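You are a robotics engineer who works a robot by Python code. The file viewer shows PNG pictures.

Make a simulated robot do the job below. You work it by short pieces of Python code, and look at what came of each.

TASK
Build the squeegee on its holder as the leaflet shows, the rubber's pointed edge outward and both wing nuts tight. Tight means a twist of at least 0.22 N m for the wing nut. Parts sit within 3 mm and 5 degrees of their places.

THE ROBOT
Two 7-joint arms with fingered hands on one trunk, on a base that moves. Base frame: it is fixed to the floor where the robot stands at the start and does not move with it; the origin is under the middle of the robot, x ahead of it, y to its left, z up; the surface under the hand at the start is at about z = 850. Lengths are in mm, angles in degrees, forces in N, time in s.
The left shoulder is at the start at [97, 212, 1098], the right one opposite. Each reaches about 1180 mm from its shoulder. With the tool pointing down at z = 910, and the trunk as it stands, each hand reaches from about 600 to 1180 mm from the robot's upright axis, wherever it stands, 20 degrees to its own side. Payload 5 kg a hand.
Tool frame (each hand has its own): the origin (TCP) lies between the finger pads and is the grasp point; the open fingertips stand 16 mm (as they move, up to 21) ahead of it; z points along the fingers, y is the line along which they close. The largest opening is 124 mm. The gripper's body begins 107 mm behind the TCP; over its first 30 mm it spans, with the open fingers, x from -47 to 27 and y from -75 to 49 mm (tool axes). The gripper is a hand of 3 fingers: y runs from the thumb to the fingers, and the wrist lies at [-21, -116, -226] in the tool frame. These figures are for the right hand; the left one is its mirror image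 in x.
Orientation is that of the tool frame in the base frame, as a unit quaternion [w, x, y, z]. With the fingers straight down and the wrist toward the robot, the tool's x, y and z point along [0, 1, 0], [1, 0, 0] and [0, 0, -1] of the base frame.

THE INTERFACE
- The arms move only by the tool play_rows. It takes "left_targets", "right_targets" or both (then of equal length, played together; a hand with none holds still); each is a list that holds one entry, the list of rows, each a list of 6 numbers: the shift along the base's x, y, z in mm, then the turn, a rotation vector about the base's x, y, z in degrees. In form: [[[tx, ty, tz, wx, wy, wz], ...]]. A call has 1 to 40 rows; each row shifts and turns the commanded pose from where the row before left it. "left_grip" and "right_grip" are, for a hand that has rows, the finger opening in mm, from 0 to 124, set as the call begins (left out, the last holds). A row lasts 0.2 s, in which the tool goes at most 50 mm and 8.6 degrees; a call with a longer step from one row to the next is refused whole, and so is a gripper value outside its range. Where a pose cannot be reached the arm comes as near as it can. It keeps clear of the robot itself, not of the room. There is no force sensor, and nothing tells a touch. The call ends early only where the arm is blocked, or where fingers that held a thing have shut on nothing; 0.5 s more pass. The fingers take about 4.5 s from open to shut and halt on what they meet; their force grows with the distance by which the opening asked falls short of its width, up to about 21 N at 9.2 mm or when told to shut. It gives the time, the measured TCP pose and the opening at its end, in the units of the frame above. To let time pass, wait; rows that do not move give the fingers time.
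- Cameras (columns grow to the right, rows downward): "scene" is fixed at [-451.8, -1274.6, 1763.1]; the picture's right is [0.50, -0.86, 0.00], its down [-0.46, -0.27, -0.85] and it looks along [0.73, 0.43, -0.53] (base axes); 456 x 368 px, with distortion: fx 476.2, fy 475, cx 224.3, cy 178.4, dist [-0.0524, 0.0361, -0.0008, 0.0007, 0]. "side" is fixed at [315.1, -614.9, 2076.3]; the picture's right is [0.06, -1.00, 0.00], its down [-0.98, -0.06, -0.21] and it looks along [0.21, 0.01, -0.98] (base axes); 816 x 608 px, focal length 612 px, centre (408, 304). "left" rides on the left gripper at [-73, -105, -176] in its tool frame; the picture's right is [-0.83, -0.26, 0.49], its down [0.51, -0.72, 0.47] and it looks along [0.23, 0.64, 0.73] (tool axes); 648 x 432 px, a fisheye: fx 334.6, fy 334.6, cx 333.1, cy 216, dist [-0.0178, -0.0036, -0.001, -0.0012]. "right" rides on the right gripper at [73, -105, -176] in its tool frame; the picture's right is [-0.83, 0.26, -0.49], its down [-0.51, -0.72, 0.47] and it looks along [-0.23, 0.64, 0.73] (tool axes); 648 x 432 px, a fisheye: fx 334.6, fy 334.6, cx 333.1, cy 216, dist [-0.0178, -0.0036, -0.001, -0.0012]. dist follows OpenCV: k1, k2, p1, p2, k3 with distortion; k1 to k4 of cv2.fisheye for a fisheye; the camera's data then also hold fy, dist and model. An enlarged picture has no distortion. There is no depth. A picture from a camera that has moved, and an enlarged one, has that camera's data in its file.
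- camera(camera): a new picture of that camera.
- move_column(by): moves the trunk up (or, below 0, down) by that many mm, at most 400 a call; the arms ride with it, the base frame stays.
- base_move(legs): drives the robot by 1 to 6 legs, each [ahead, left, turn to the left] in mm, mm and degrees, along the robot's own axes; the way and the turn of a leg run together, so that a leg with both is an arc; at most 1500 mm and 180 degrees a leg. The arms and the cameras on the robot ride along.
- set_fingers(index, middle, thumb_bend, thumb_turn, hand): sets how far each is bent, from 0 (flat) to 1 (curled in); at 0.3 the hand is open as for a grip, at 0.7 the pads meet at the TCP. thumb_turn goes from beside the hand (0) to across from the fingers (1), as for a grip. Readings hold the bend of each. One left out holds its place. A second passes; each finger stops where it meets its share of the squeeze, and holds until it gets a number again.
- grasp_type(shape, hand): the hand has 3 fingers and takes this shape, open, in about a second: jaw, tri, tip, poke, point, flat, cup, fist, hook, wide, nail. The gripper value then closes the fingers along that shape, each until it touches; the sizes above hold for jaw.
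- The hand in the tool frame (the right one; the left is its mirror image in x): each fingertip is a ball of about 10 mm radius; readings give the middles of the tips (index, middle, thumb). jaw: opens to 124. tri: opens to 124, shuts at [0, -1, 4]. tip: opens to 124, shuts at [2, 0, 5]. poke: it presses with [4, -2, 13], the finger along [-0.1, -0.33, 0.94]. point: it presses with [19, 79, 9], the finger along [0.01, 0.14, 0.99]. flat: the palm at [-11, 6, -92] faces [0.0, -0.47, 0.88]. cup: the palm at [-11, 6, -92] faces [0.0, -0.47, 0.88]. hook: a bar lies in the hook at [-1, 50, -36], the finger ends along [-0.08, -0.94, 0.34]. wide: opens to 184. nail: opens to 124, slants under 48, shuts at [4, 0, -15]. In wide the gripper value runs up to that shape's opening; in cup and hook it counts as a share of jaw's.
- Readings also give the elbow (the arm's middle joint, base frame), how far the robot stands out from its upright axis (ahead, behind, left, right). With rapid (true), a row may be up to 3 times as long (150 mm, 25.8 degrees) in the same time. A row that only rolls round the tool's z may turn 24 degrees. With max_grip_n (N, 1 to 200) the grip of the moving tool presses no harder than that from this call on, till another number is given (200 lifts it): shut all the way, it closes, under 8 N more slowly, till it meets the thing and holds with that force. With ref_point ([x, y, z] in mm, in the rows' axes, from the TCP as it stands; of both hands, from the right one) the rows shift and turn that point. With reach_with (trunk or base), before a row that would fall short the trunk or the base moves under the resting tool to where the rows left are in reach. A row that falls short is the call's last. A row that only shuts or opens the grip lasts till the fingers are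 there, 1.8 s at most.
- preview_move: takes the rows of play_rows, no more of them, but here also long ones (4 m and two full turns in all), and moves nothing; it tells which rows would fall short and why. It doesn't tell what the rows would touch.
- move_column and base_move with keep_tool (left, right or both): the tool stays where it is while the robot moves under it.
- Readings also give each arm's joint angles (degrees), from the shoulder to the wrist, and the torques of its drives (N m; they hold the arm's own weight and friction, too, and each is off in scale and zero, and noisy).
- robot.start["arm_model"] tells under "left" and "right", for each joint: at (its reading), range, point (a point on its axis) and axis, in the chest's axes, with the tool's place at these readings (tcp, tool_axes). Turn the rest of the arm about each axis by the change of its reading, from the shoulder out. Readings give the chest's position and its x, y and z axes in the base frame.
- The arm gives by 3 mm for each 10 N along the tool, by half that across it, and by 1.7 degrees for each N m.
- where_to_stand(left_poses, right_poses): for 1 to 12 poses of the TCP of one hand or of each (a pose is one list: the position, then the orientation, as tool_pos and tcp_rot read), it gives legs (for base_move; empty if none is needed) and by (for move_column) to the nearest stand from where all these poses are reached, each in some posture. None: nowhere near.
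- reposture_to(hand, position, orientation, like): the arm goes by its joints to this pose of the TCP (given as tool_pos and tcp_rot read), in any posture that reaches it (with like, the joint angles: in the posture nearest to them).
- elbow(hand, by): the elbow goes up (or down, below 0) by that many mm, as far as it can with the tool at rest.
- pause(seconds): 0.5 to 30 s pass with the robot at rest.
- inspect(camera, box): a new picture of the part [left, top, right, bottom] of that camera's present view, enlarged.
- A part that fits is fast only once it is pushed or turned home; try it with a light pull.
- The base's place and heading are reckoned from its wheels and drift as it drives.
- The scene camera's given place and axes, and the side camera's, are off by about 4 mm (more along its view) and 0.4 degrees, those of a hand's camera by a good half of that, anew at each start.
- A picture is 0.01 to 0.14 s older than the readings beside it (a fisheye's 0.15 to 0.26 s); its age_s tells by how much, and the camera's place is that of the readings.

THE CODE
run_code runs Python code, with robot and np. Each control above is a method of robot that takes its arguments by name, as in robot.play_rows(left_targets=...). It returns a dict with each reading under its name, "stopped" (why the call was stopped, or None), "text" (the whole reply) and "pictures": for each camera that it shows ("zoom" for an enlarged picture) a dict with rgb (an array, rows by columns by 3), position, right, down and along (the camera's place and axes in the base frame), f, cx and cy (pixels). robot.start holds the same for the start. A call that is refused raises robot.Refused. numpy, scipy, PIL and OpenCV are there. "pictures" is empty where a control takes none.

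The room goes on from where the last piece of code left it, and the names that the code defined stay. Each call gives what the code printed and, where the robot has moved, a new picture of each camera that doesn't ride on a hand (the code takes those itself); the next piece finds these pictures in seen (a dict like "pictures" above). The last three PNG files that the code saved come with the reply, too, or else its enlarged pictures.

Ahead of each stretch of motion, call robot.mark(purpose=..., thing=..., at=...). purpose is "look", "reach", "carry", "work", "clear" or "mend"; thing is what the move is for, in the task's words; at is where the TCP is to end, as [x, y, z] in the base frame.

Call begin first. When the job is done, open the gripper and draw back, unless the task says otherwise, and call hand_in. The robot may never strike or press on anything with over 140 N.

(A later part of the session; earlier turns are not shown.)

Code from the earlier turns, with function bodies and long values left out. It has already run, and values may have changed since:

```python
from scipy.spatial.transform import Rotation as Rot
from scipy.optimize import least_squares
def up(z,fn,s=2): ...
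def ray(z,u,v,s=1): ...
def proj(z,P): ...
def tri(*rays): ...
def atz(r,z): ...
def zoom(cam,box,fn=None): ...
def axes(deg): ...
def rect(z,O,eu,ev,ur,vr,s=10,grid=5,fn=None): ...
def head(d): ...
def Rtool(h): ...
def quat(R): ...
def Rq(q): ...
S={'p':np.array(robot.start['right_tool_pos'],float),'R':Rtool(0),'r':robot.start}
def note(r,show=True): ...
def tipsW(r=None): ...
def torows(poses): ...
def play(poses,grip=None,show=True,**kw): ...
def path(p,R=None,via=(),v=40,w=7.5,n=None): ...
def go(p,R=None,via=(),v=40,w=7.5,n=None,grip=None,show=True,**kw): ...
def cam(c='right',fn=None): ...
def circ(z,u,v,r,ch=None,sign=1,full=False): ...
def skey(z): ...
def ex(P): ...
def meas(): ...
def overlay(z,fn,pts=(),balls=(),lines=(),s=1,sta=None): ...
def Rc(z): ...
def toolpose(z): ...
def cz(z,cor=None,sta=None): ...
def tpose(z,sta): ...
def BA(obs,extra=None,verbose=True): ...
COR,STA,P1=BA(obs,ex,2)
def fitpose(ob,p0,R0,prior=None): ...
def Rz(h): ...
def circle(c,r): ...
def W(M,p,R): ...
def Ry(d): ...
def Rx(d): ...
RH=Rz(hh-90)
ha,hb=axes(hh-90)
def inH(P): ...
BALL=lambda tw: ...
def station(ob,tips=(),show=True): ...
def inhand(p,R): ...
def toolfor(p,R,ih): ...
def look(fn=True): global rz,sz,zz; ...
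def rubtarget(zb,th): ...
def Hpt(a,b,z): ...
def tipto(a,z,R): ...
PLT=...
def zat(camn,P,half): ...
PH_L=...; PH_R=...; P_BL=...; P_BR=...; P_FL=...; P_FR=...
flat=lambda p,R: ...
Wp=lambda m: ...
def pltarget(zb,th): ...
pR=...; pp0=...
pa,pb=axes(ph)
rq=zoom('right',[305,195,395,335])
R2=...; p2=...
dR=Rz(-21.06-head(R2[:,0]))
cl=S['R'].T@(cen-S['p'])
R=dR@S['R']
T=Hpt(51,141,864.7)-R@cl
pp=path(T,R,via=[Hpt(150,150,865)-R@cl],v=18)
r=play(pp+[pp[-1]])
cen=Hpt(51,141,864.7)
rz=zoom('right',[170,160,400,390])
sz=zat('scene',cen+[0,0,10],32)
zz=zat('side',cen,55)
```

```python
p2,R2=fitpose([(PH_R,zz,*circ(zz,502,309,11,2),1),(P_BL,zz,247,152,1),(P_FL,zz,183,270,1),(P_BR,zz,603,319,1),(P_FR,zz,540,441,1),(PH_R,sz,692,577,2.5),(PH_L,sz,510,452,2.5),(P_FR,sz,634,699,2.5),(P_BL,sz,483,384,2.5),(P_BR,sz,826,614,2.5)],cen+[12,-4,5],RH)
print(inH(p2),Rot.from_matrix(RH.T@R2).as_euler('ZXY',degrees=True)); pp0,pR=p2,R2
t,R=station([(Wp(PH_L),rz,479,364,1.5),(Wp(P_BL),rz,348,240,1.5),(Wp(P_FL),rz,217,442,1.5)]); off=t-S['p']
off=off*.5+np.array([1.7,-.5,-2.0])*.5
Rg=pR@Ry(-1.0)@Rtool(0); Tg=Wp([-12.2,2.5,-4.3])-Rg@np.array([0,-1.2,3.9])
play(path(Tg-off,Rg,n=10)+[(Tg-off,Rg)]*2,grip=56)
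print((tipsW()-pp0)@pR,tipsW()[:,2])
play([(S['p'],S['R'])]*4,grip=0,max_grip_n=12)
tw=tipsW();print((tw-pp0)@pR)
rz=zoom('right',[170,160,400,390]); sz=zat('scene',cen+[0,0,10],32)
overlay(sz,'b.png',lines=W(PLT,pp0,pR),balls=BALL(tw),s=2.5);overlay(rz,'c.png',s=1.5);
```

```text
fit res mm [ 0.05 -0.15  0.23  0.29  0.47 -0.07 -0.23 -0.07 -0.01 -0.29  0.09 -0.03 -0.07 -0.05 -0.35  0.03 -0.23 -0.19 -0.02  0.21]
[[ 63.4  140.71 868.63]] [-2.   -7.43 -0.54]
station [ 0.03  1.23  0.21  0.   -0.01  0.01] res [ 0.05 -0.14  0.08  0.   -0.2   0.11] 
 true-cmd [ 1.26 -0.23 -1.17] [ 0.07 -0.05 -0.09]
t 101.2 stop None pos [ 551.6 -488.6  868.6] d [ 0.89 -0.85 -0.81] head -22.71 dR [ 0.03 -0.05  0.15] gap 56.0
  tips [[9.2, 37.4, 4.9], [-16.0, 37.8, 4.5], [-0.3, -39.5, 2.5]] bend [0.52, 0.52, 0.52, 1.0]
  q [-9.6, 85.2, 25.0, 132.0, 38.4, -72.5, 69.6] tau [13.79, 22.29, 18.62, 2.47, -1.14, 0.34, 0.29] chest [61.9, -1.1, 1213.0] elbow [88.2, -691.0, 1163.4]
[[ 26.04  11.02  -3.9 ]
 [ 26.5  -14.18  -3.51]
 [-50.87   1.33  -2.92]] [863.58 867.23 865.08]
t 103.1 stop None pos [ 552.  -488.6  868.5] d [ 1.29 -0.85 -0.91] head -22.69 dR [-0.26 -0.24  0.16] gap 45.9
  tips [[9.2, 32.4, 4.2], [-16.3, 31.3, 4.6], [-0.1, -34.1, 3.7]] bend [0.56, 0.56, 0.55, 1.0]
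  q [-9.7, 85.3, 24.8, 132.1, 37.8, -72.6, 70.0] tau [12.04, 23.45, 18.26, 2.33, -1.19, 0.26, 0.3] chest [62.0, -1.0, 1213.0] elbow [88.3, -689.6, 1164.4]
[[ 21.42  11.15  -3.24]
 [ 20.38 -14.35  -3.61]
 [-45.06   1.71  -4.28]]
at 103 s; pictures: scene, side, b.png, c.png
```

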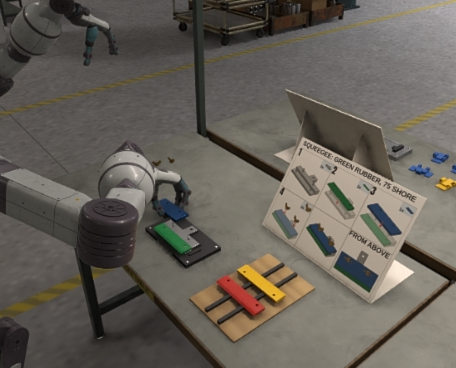

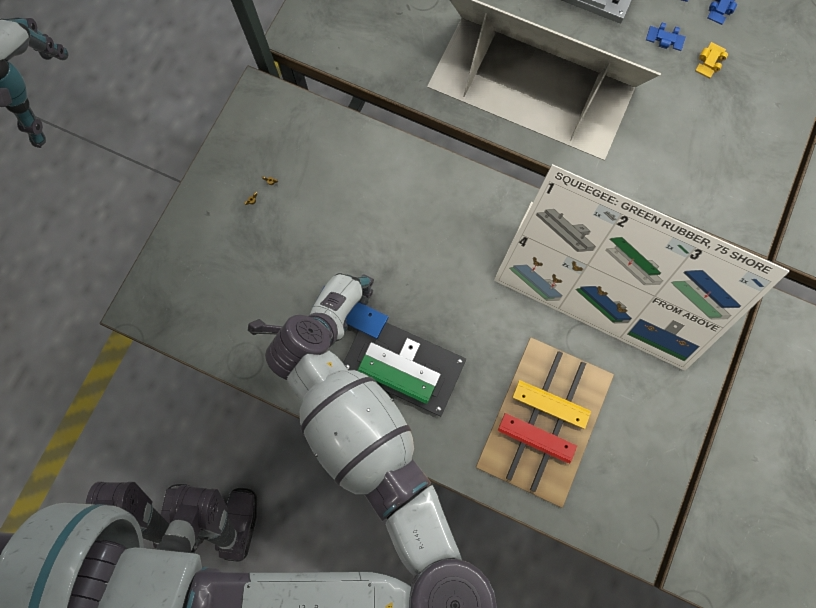

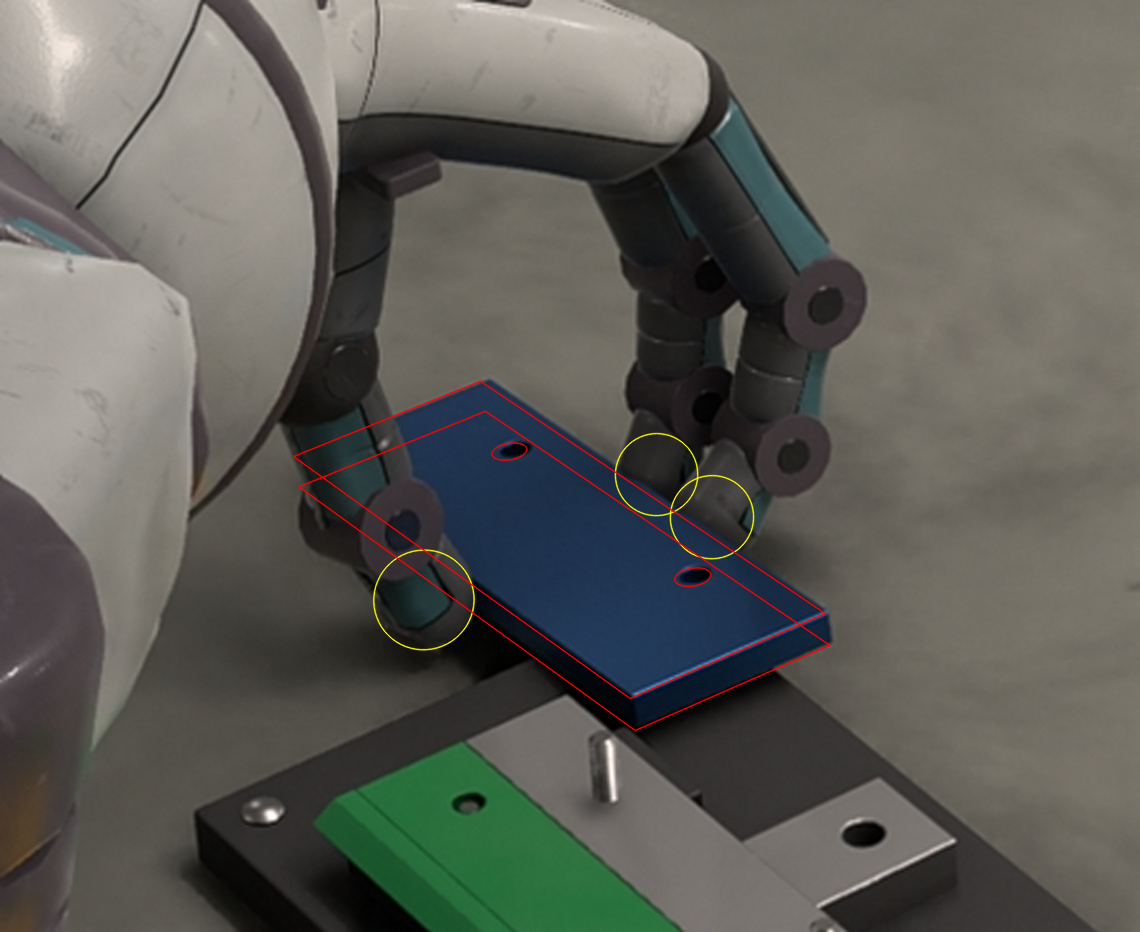

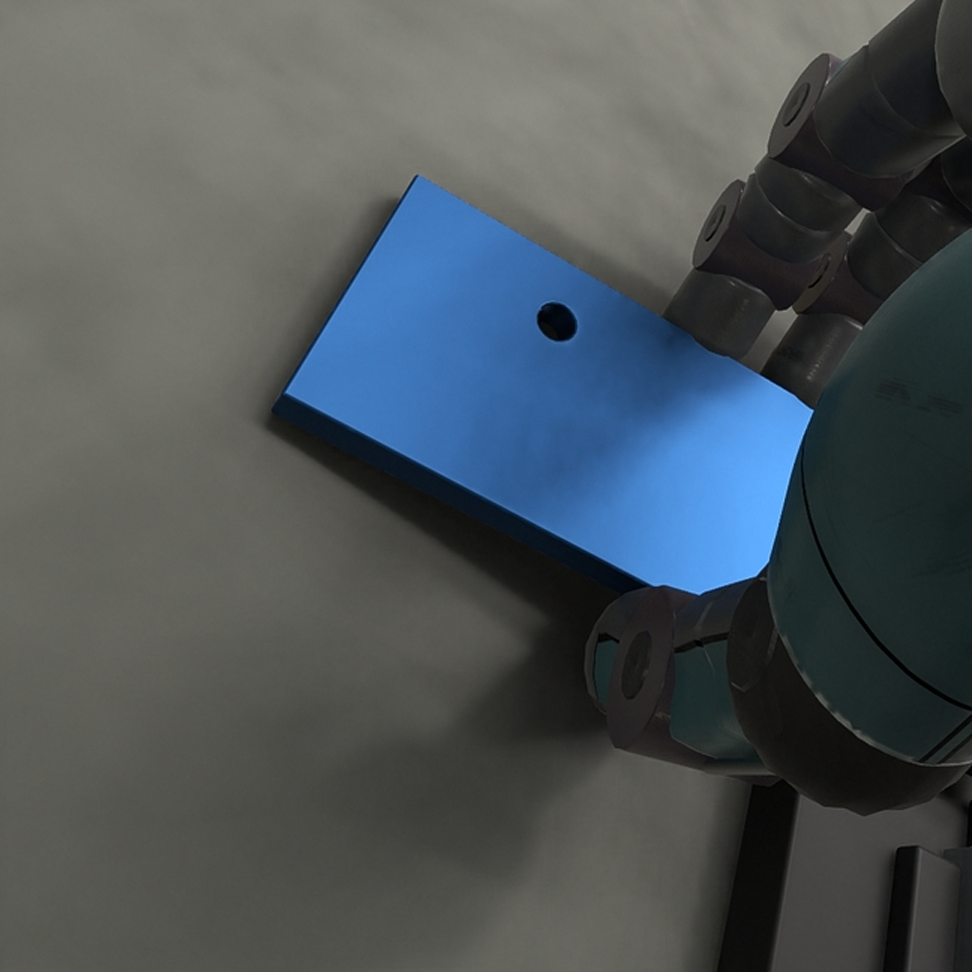

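```python
IH=inhand(pp0+0.6*ha,pR)
T,R=toolfor(*pltarget(901,-2),IH)
robot.mark(purpose='carry',thing='blue plate',at=[float(v) for v in T-[0,0,14]])
pp=path(T,R,via=[S['p']+[0,0,62],T+[0,0,25]],v=22)
for p,Q in pp: print(inH(p+Q@IH[0])[0], inH(p+Q@(IH[0]+IH[1]@[-37,-74.7,-7.5]))[0])
r=play(pp+[pp[-1]])
if r['stopped']: S['p'],S['R']=meas()
look(); pq,Rq_=pltarget(901,-2)
overlay(rz,'a.png',pts=list(P1.values()),lines=W(PLT,pq,Rq_),s=1.5);overlay(sz,'b.png',lines=W(PLT,pq,Rq_),s=2);overlay(zz,'c.png',lines=W(PLT,pq,Rq_)[:1],s=1.5);
```

```text
[ 63.85 140.38 873.83] [ 24.4   66.58 875.48]
[ 61.49 135.22 888.29] [ 22.26  61.29 889.25]
[ 55.24 121.53 902.57] [ 16.31  47.44 902.62]
[ 47.51 104.57 911.9 ] [  8.87  30.33 911.04]
[ 39.21  86.37 917.94] [  0.86  12.   916.17]
[ 30.67  67.65 921.58] [ -7.4   -6.84 918.89]
[ 22.02  48.67 923.18] [-15.77 -25.92 919.57]
[ 13.35  29.65 922.62] [-24.18 -45.03 918.09]
[  4.82  10.95 918.83] [-32.44 -63.8  913.37]
[  0.39   1.24 912.5 ] [-36.71 -73.55 906.48]
[ -0.18   0.   908.6 ] [-37.23 -74.8  902.39]
t 105.8 stop None pos [ 440.6 -597.3  908.2] d [ 0.6  -0.75 -2.03] head -21.03 dR [-0.38  0.31 -0.12] gap 45.6
  tips [[9.2, 32.4, 4.2], [-16.3, 31.3, 4.6], [-0.1, -34.1, 3.7]] bend [0.56, 0.56, 0.55, 1.0]
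  q [-14.7, 53.4, 55.0, 131.1, 54.8, -78.0, 29.4] tau [0.55, 23.13, 18.24, 4.32, -0.62, 1.32, 0.18] chest [62.1, -1.1, 1212.9] elbow [-91.1, -611.6, 1001.1]
at 106 s; pictures: scene, side, a.png, b.png, c.png
```

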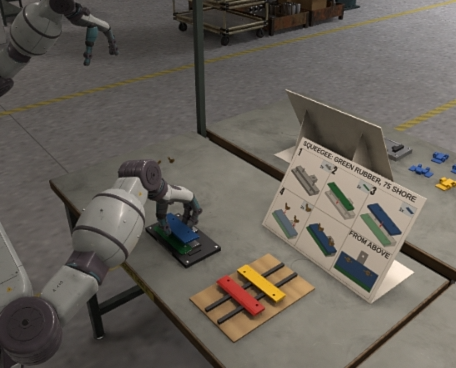

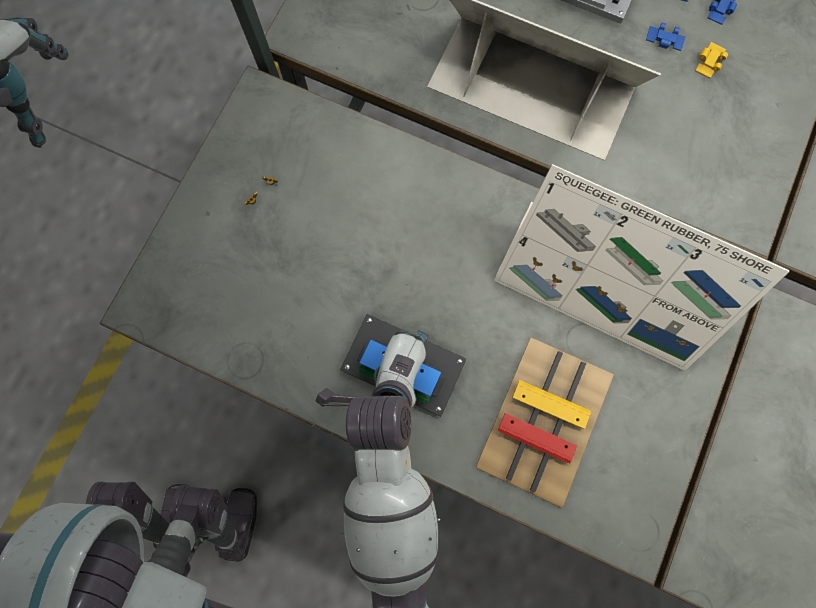

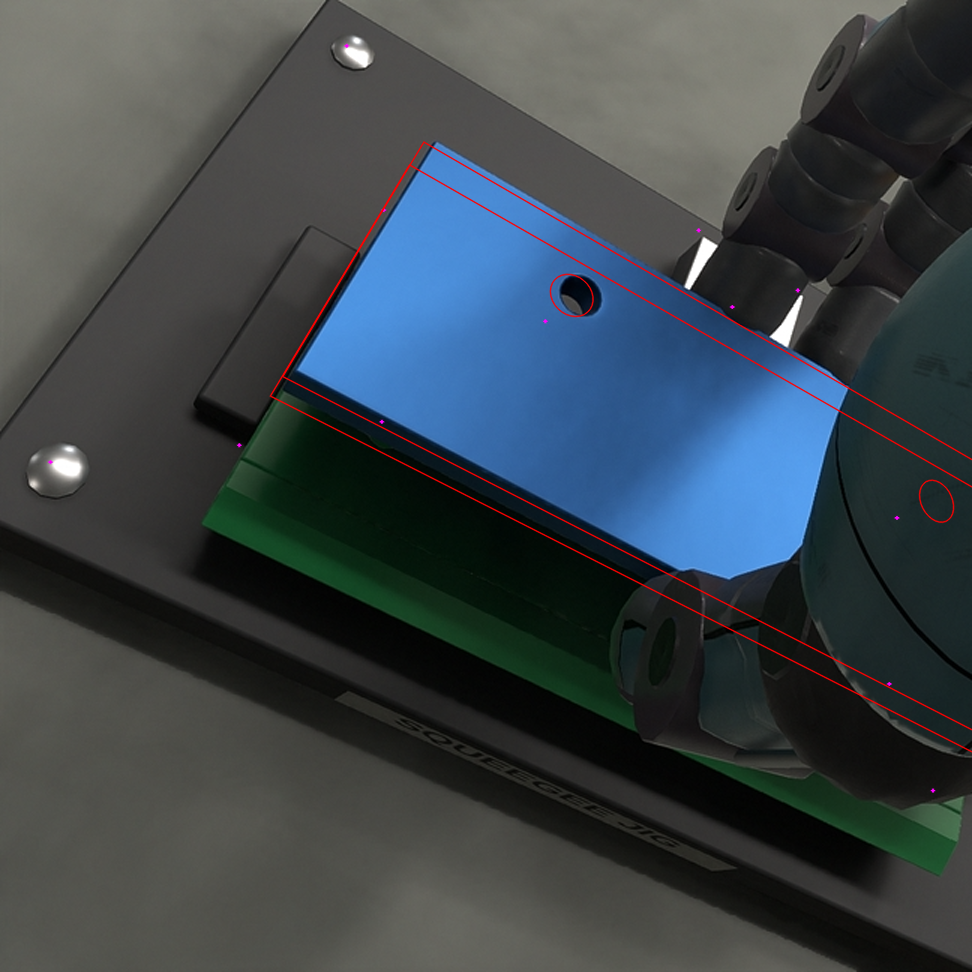

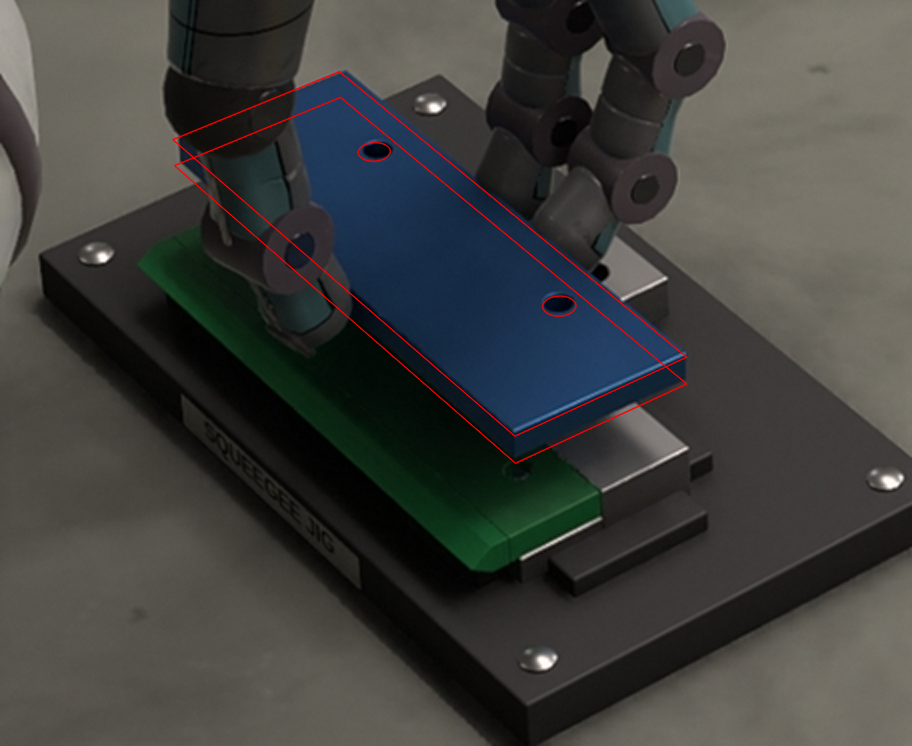

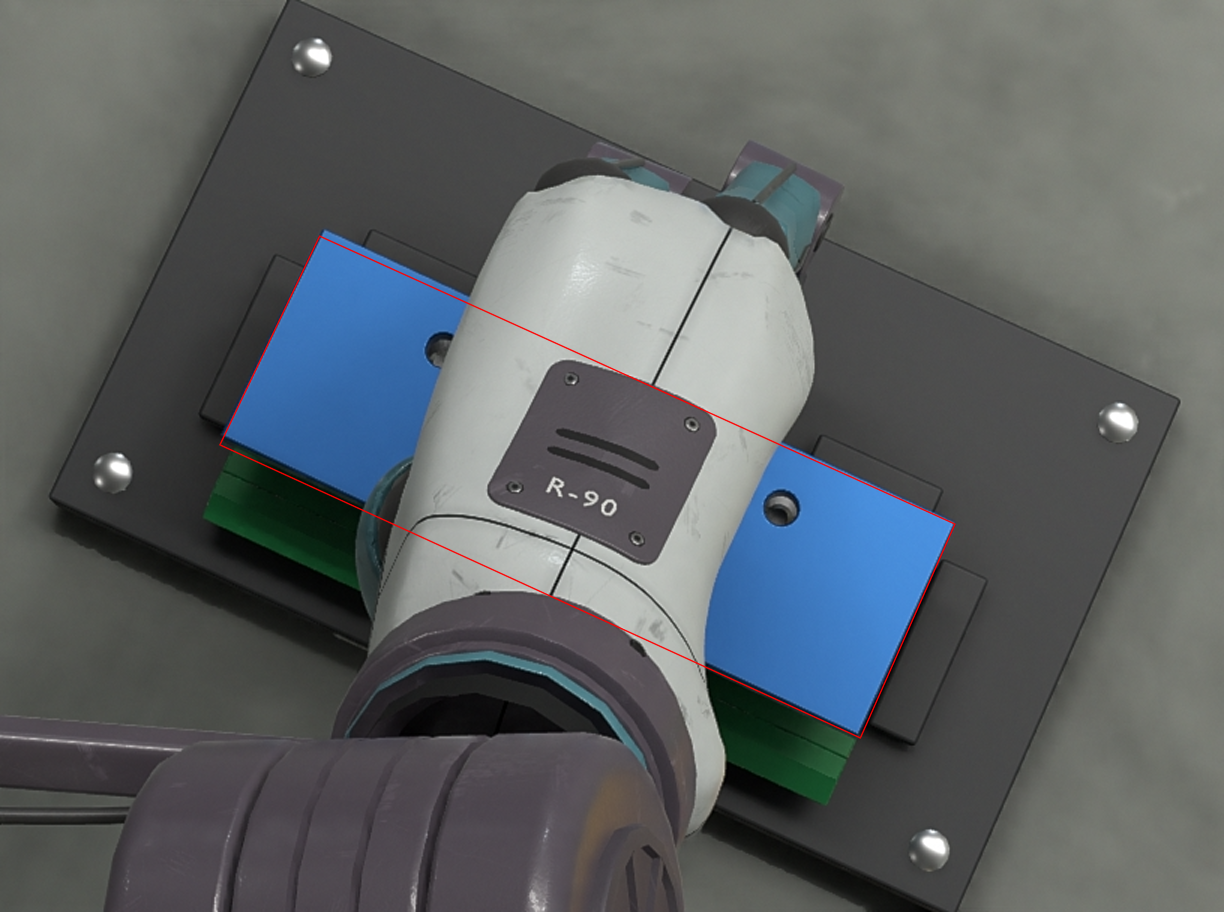

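```python
SL=atz(ray(cz(zz),472.5,387,1.6),895.9); SR=atz(ray(cz(zz),830.5,551.5,1.6),895.9); print(inH([SL,SR]))
SC=(SL+SR)/2; RH3=Rz(head(SL-SR)-90)
station([('rivBL',rz,353,52,1.5),('rivFL',rz,58,469,1.5),('tabL',rz,704,237,1.5)])
p2,R2=fitpose([(PH_R,zz,*circ(zz,521.3,338.5,12,2),1),(P_BL,zz,324,230,1.5),(P_FL,zz,224,437,1.5),(P_BR,zz,952,521,1.5),(P_FR,zz,858,733,1.5),(PH_R,sz,559,303,2),(PH_L,sz,376,149.5,2),(P_FR,sz,515,431,2),(P_BR,sz,684,353,2),(PH_L,rz,581,296,1.5),(P_BL,rz,436,142,1.5),(P_FL,rz,296,372,1.5)],pq,Rq_)
print(inH(p2+np.array([[0,40,-7.6],[0,-40,-7.6]])@R2.T),Rot.from_matrix(RH3.T@R2).as_euler('ZXY',degrees=True))
IH=inhand(p2,R2)
r=play([toolfor(*pltarget(z,-2.5),IH) for z in (899,897,895,892,889,886.5,886)])
if r['stopped']: S['p'],S['R']=meas()
look(); pq,Rq_=pltarget(886,-2.5)
overlay(sz,'b.png',lines=W(PLT,pq,Rq_),s=2);overlay(zz,'c.png',s=1.5);
```

```text
[[ -0.38  40.07 895.9 ]
 [ -0.5  -39.69 895.9 ]]
station [ 1.06  1.35  0.24  0.   -0.01  0.05] res [-0.08 -0.01  0.03  0.06 -0.03 -0.15] 
 true-cmd [ 2.19  0.02 -0.46] [-0.27  0.24 -0.06]
fit res mm [-0.08 -0.18 -0.2  -0.04 -0.38 -0.24  0.41  0.33 -0.02  0.19  0.01 -0.36  0.33 -0.29 -0.11  0.11  0.51  0.21  0.07  0.06 -0.21  0.31 -0.21  0.15]
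[[  0.51  40.21 901.54]
 [ -0.06 -39.78 902.01]] [-0.32 -0.33  1.88]
t 107.5 stop None pos [ 441.4 -598.3  892.4] d [ 1.99 -1.81 -2.21] head -20.52 dR [-0.47  0.01  0.07] gap 45.2
  tips [[9.2, 30.6, 3.9], [-14.5, 32.7, 4.5], [-0.4, -33.3, 4.2]] bend [0.56, 0.56, 0.56, 1.0]
  q [-15.5, 53.1, 53.7, 130.4, 54.4, -76.0, 28.9] tau [0.98, 21.68, 17.08, 4.57, -0.45, 1.25, 0.17] chest [62.1, -1.0, 1212.6] elbow [-95.2, -610.2, 1001.0]
at 108 s; pictures: scene, side, b.png, c.png
```

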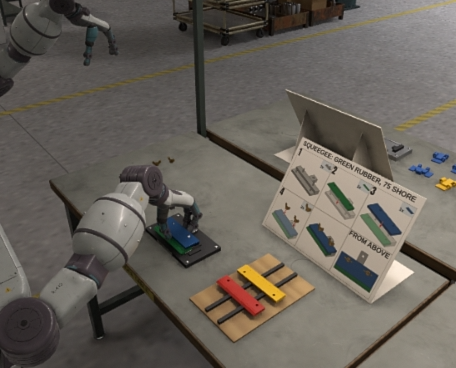

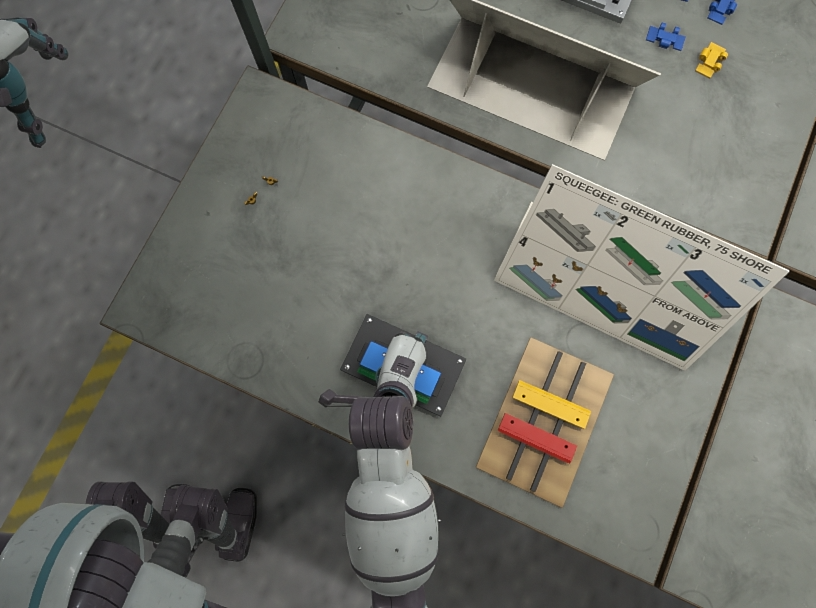

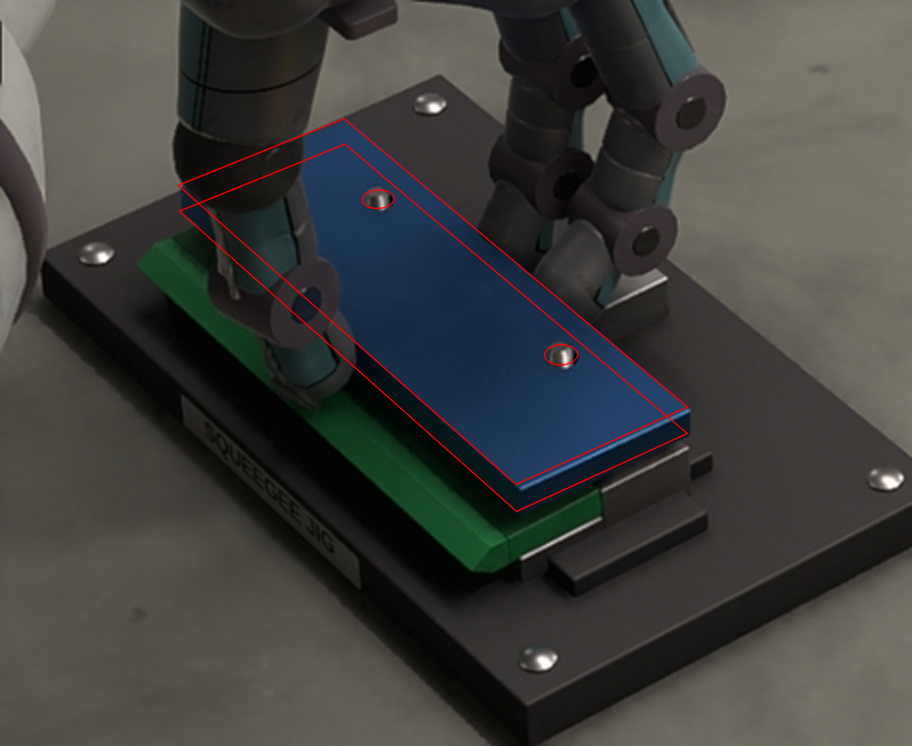

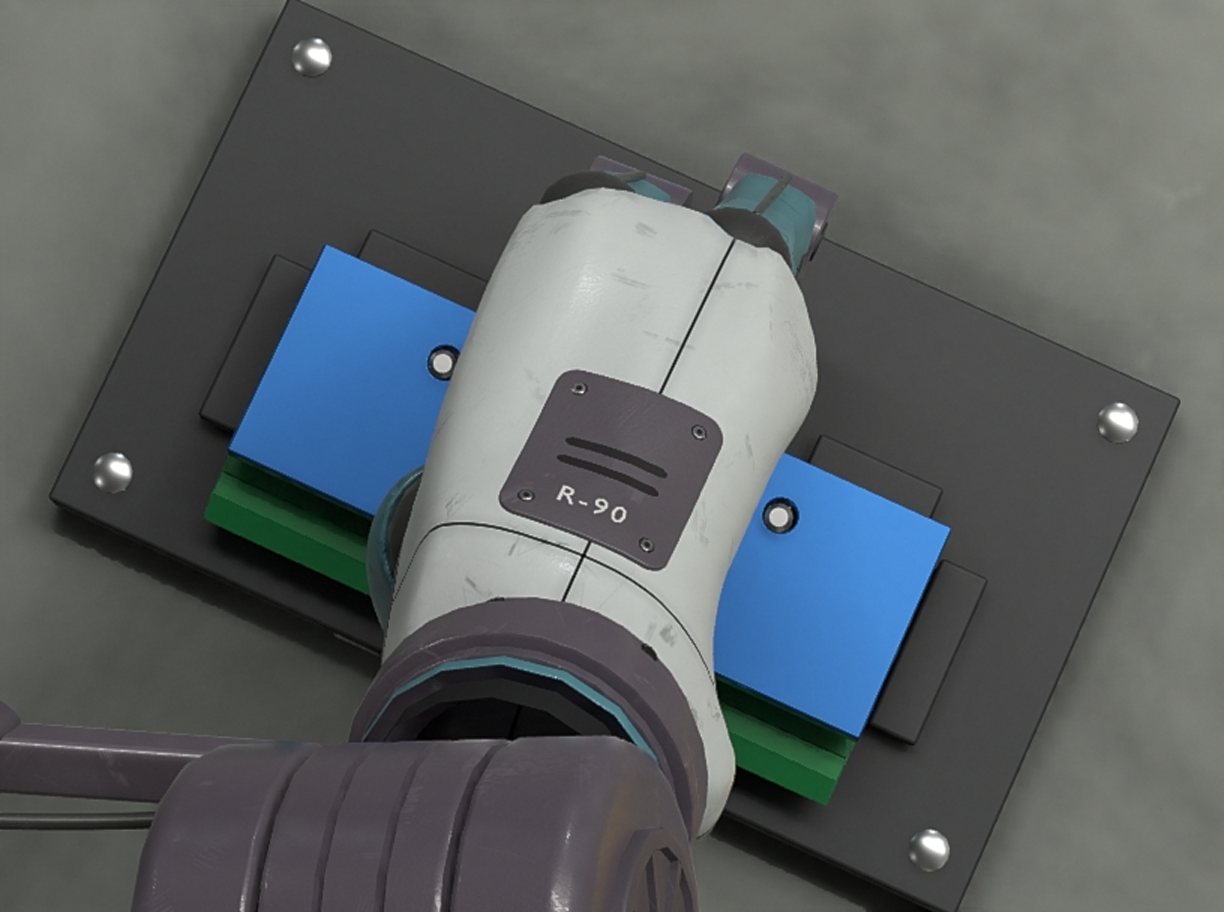

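```python
robot.mark(purpose='clear',thing='blue plate',at=[float(v) for v in S['p']+[0,0,16]])
play([(S['p'],S['R'])]*3+[(S['p']+[0,0,z],S['R']) for z in (3,10,16,16)],grip=62,max_grip_n=200)
look(); pq,Rq_=pltarget(880.8,0)
overlay(sz,'b.png',lines=W(PLT,pq,Rq_)[:1],s=2);overlay(rz,'c.png',s=1.5);
```

```text
t 110.1 stop None pos [ 441.9 -597.1  908.6] d [ 2.49 -0.61 -2.01] head -20.46 dR [-0.46  0.01  0.14] gap 62.1
  tips [[9.1, 40.9, 4.5], [-16.2, 40.6, 5.0], [-0.8, -42.4, 4.0]] bend [0.5, 0.5, 0.5, 1.0]
  q [-15.1, 53.7, 55.3, 130.9, 55.8, -77.8, 29.1] tau [1.1, 21.81, 16.92, 4.21, -0.39, 1.24, 0.25] chest [62.1, -1.0, 1212.6] elbow [-90.4, -613.8, 1007.5]
at 110 s; pictures: scene, side, b.png, c.png
```

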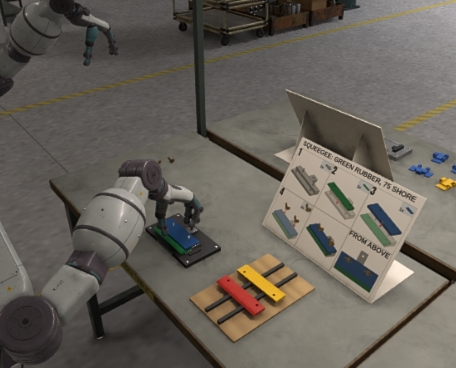

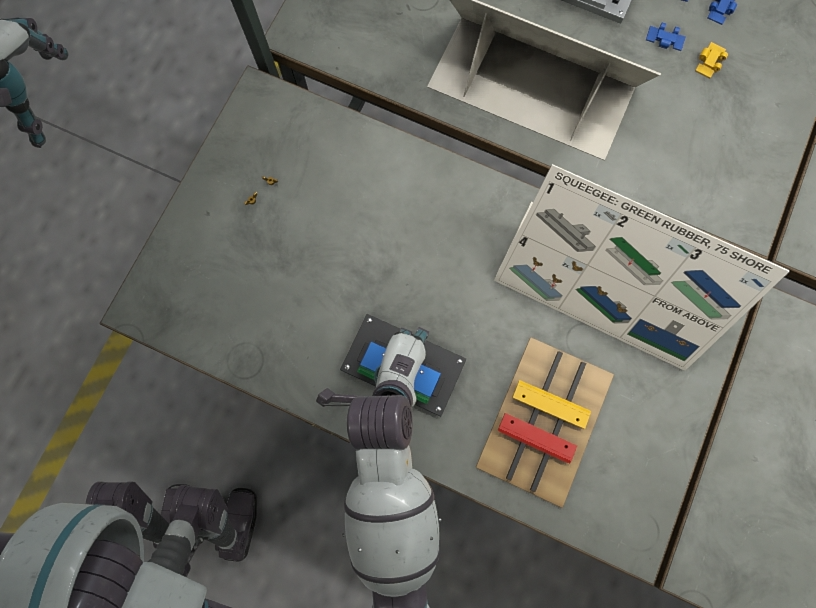

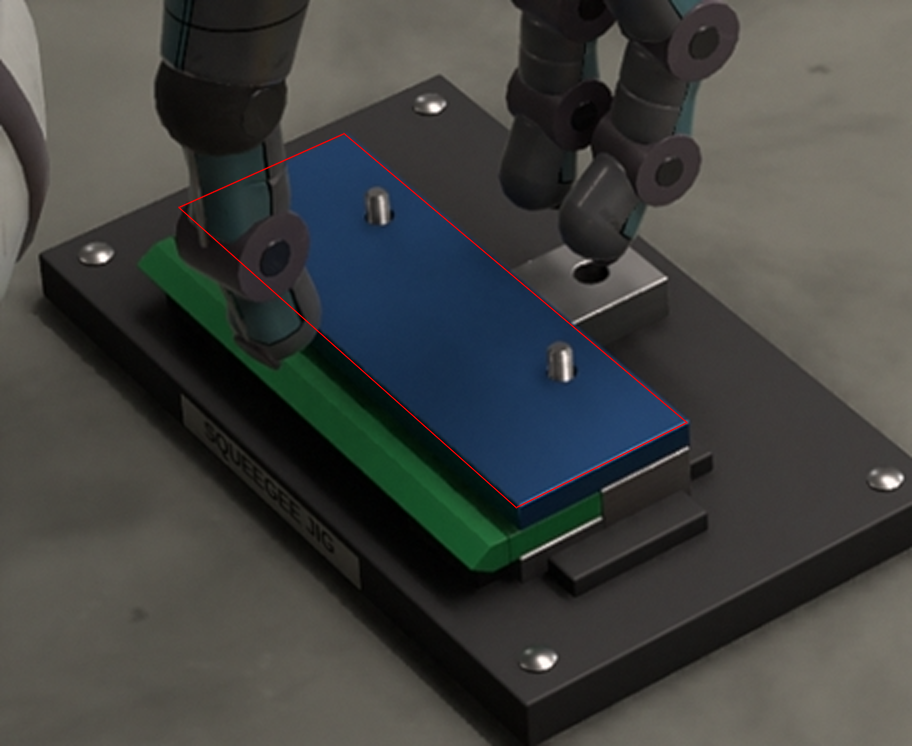

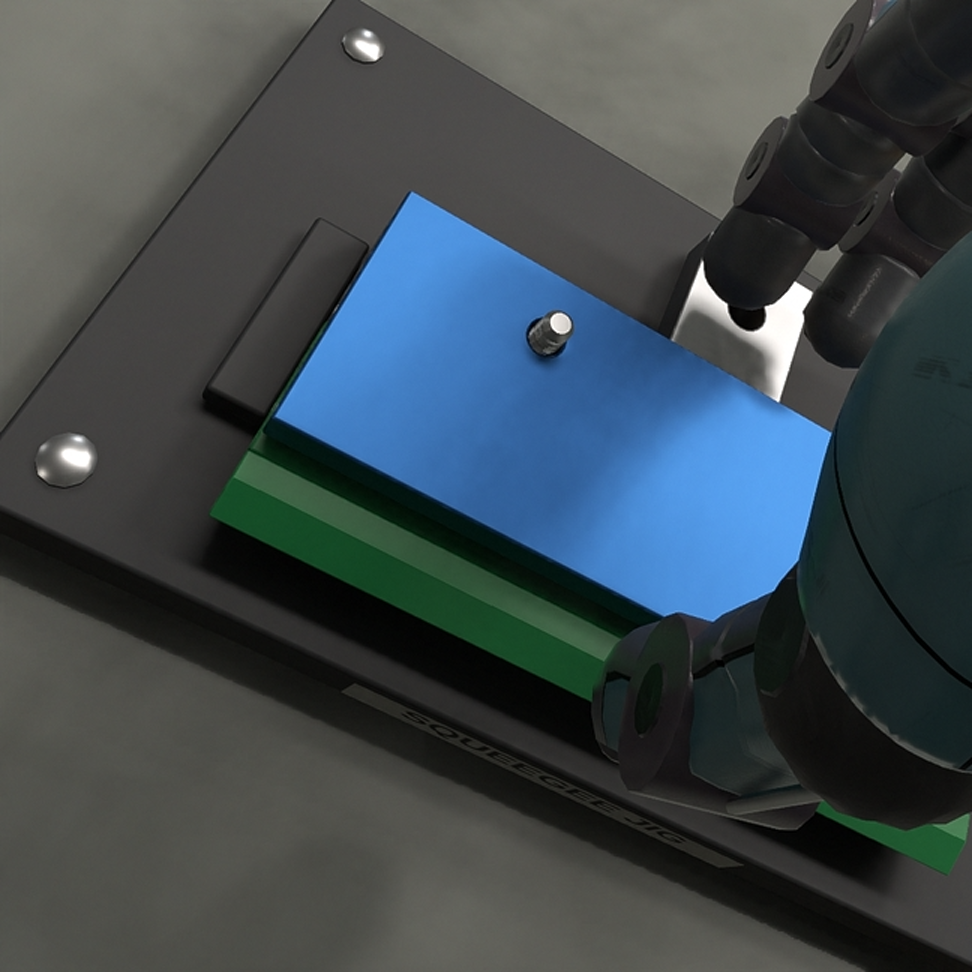

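```python
NB=P1['nutB'].copy(); NA=P1['nutA'].copy(); hB=head(P1['nB_w1']-P1['nB_w2']); hA=head(P1['nA_w2']-P1['nA_w1']); print(NB,hB,NA,hA)
wing=np.array([(4.7,0),(10.2,9.6),(16.8,9.6),(16.8,1),(7.6,-6.5)])
NUT=[circle((0,0,0),7.7),circle((0,0,0),3.2),circle((0,0,-8),7.7)]+[np.array([(sx*r,sy*1.45,z) for r,z in wing]) for sx in(1,-1) for sy in (1,-1)]
go(S['p']+[0,0,14],n=2,show=False)
Tn=NB+[0,0,9.3]
robot.mark(purpose='reach',thing='first wing nut',at=[float(v) for v in Tn])
note(robot.grasp_type(shape='tip',hand='right'),False)
off=np.array([1.5,0,-1.0])
pp=path(Tn+[0,0,20]-off-Rtool(hB)@[1,-.7,0],Rtool(hB),via=[S['p']+[40,30,25],Tn+[-20,-20,80]],n=17)
t=robot.preview_move(right_targets=[torows(pp)])['text'];print(t)
if t.startswith('every'):
    play(pp+[pp[-1]],grip=44)
    tw=tipsW(); print((tw-NB)@Rz(hB))
    rz=zoom('right',[255,215,405,365]); sz=zat('scene',NB+[0,0,20],22); zz=zat('side',NB,35)
    M=W(NUT,NB,Rz(hB))+W(NUT,NA,Rz(hA))
    overlay(rz,'a.png',lines=M,balls=BALL(tw),s=1.5);overlay(sz,'b.png',lines=M,balls=BALL(tw),s=2);zH3=zoom('side',[335,314,471,416],'c.png')
```

```text
[ 826.17 -297.57  858.65] 80.61755581716592 [ 780.65 -262.13  858.69] -40.71186243522357
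every row is in reach
right fingertips at the last pose, as now bent (base frame): [[838.0, -229.0, 884.0], [839.0, -305.0, 940.0], [816.0, -369.0, 885.0]]
t 116.1 stop None pos [ 828.2 -298.2  886. ] d [ 2.43 -1.16 -2.95] head 80.60 dR [ 0.22 -0.13 -0.02] gap 44.6
  tips [[0.5, 32.6, 5.2], [-12.8, -3.6, -56.2], [0.1, -33.1, 2.7]] bend [0.55, 0.93, 0.56, 1.0]
  q [-49.4, 133.2, 59.5, 72.9, 142.8, -56.1, -76.8] tau [40.02, 4.06, 17.17, -3.52, 1.16, 0.28, 0.39] chest [62.0, -1.0, 1212.0] elbow [429.2, -538.1, 1249.4]
[[ 32.33  -1.62  22.28]
 [ -4.13 -14.81  83.55]
 [-33.38  -2.    24.51]]
at 116 s; pictures: scene, side, a.png, b.png, c.png
```

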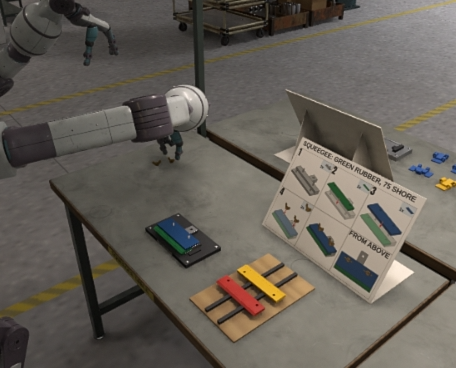

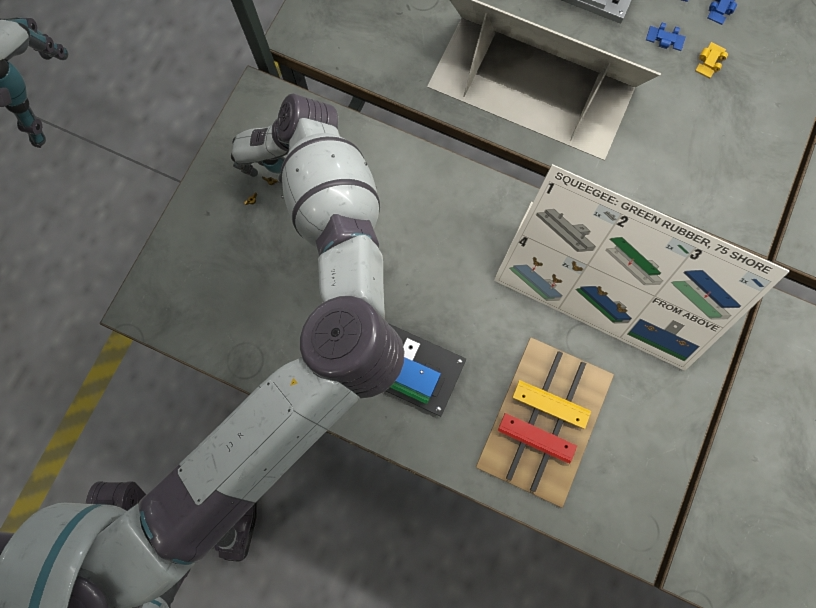

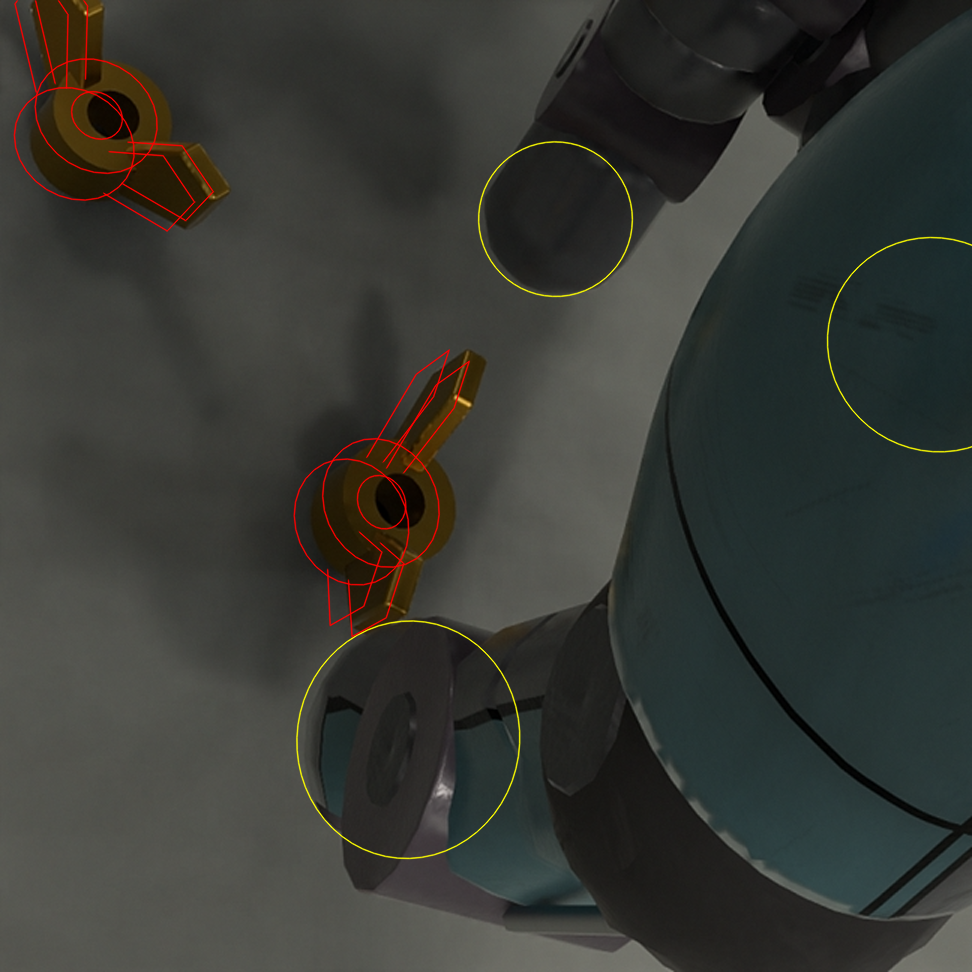

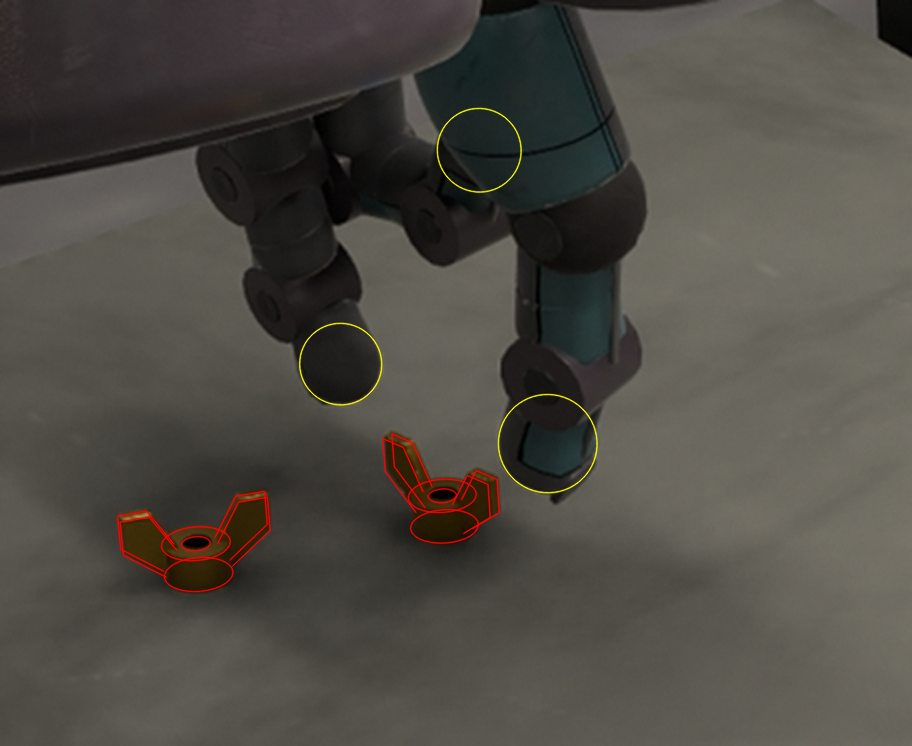

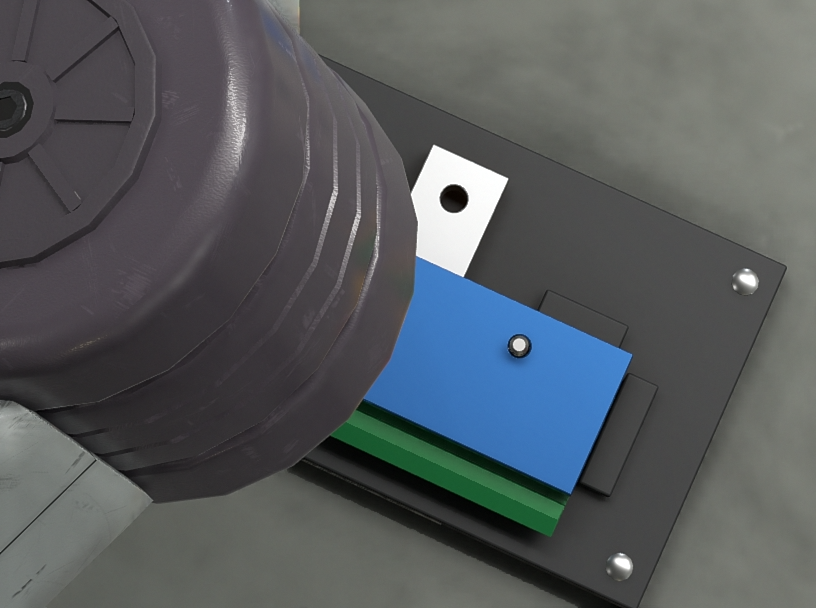

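```python
def station(ob,tips=(),show=True):
    zh=ob[0][1]; key=skey(zh)
    def res(x):
        sta={key:x}; r=[x/np.array([1.1,1.1,1.1,.1,.1,.1])]
        for P,z,u,v,s in ob:
            P=P1[P] if isinstance(P,str) else P
            c=cz(z,None,sta); d=(P-c['position'])@c['along']; r.append((proj(c,P)[0]-[u/s,v/s])*d/c['f']/0.25)
        t,R=tpose(zh,sta)
        for m,z,u,v,s in tips:
            P=t+R@np.array(m); c=cz(z); d=(P-c['position'])@c['along']; r.append((proj(c,P)[0]-[u/s,v/s])*d/c['f']/0.7)
        return np.concatenate(r)
    s=least_squares(res,np.zeros(6)); STA[key]=s.x
    t,R=tpose(zh,STA)
    if show: print('station',s.x,'res',s.fun[6:]*.25,'\n true-cmd',t-S['p'],np.degrees(Rot.from_matrix(R@S['R'].T).as_rotvec()))
    return t,R
ft=S['r']['right_fingertips']
t,R=station([(NB,rz,400,501,1.5),(NA,rz,114,114,1.5)],[(ft[0],sz,338,364,2),(ft[2],sz,553,447,2)]); off=t-S['p']
Rn=Rtool(hB); Tn=NB+[0,0,5.3]-Rn@np.array([0.5,-0.4,4.1])
play(path(Tn-off,Rn,n=4)+[(Tn-off,Rn)],grip=40)
rz=zoom('right',[255,215,405,365]); overlay(rz,'a.png',s=1.2)
play([(S['p'],S['R'])]*4,grip=0,max_grip_n=5)
rz=zoom('right',[255,215,405,365]); overlay(rz,'b.png',s=1.2)
sz=zat('scene',NB+[0,0,20],22); overlay(sz,'c.png',lines=M,s=2);
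```

```text
station [-1.85 -0.79 -0.4   0.02  0.01  0.01] res [-0.22 -0.18  0.01  0.02  0.02  0.24 -0.61 -0.09] 
 true-cmd [ 0.84 -1.64 -2.71] [ 0.06 -0.08 -0.01]
t 117.2 stop None pos [ 826.6 -297.   868.3] d [ 0.71 -1.39 -2.46] head 80.60 dR [ 0.22 -0.13 -0.02] gap 40.3
  tips [[1.2, 29.5, 4.8], [-12.6, -4.3, -57.2], [-0.4, -31.1, 3.0]] bend [0.56, 0.93, 0.56, 1.0]
  q [-50.9, 133.4, 59.6, 72.7, 142.8, -55.0, -77.5] tau [40.98, 5.36, 17.69, -4.26, 0.86, 0.21, 0.28] chest [61.9, -1.1, 1212.0] elbow [428.9, -534.5, 1237.1]
t 118.8 stop None pos [ 826.7 -297.   868.5] d [ 0.81 -1.39 -2.26] head 80.60 dR [ 0.22 -0.13 -0.02] gap 31.0
  tips [[2.0, 23.3, 5.3], [-13.8, -3.6, -65.9], [-1.1, -27.2, 2.9]] bend [0.61, 0.98, 0.59, 1.0]
  q [-50.8, 133.4, 59.6, 72.8, 142.8, -55.0, -77.5] tau [39.28, 4.88, 19.69, -3.33, 1.11, 0.13, 0.23] chest [61.9, -1.1, 1212.0] elbow [428.9, -534.5, 1237.1]
at 119 s; pictures: scene, side, a.png, b.png, c.png
```

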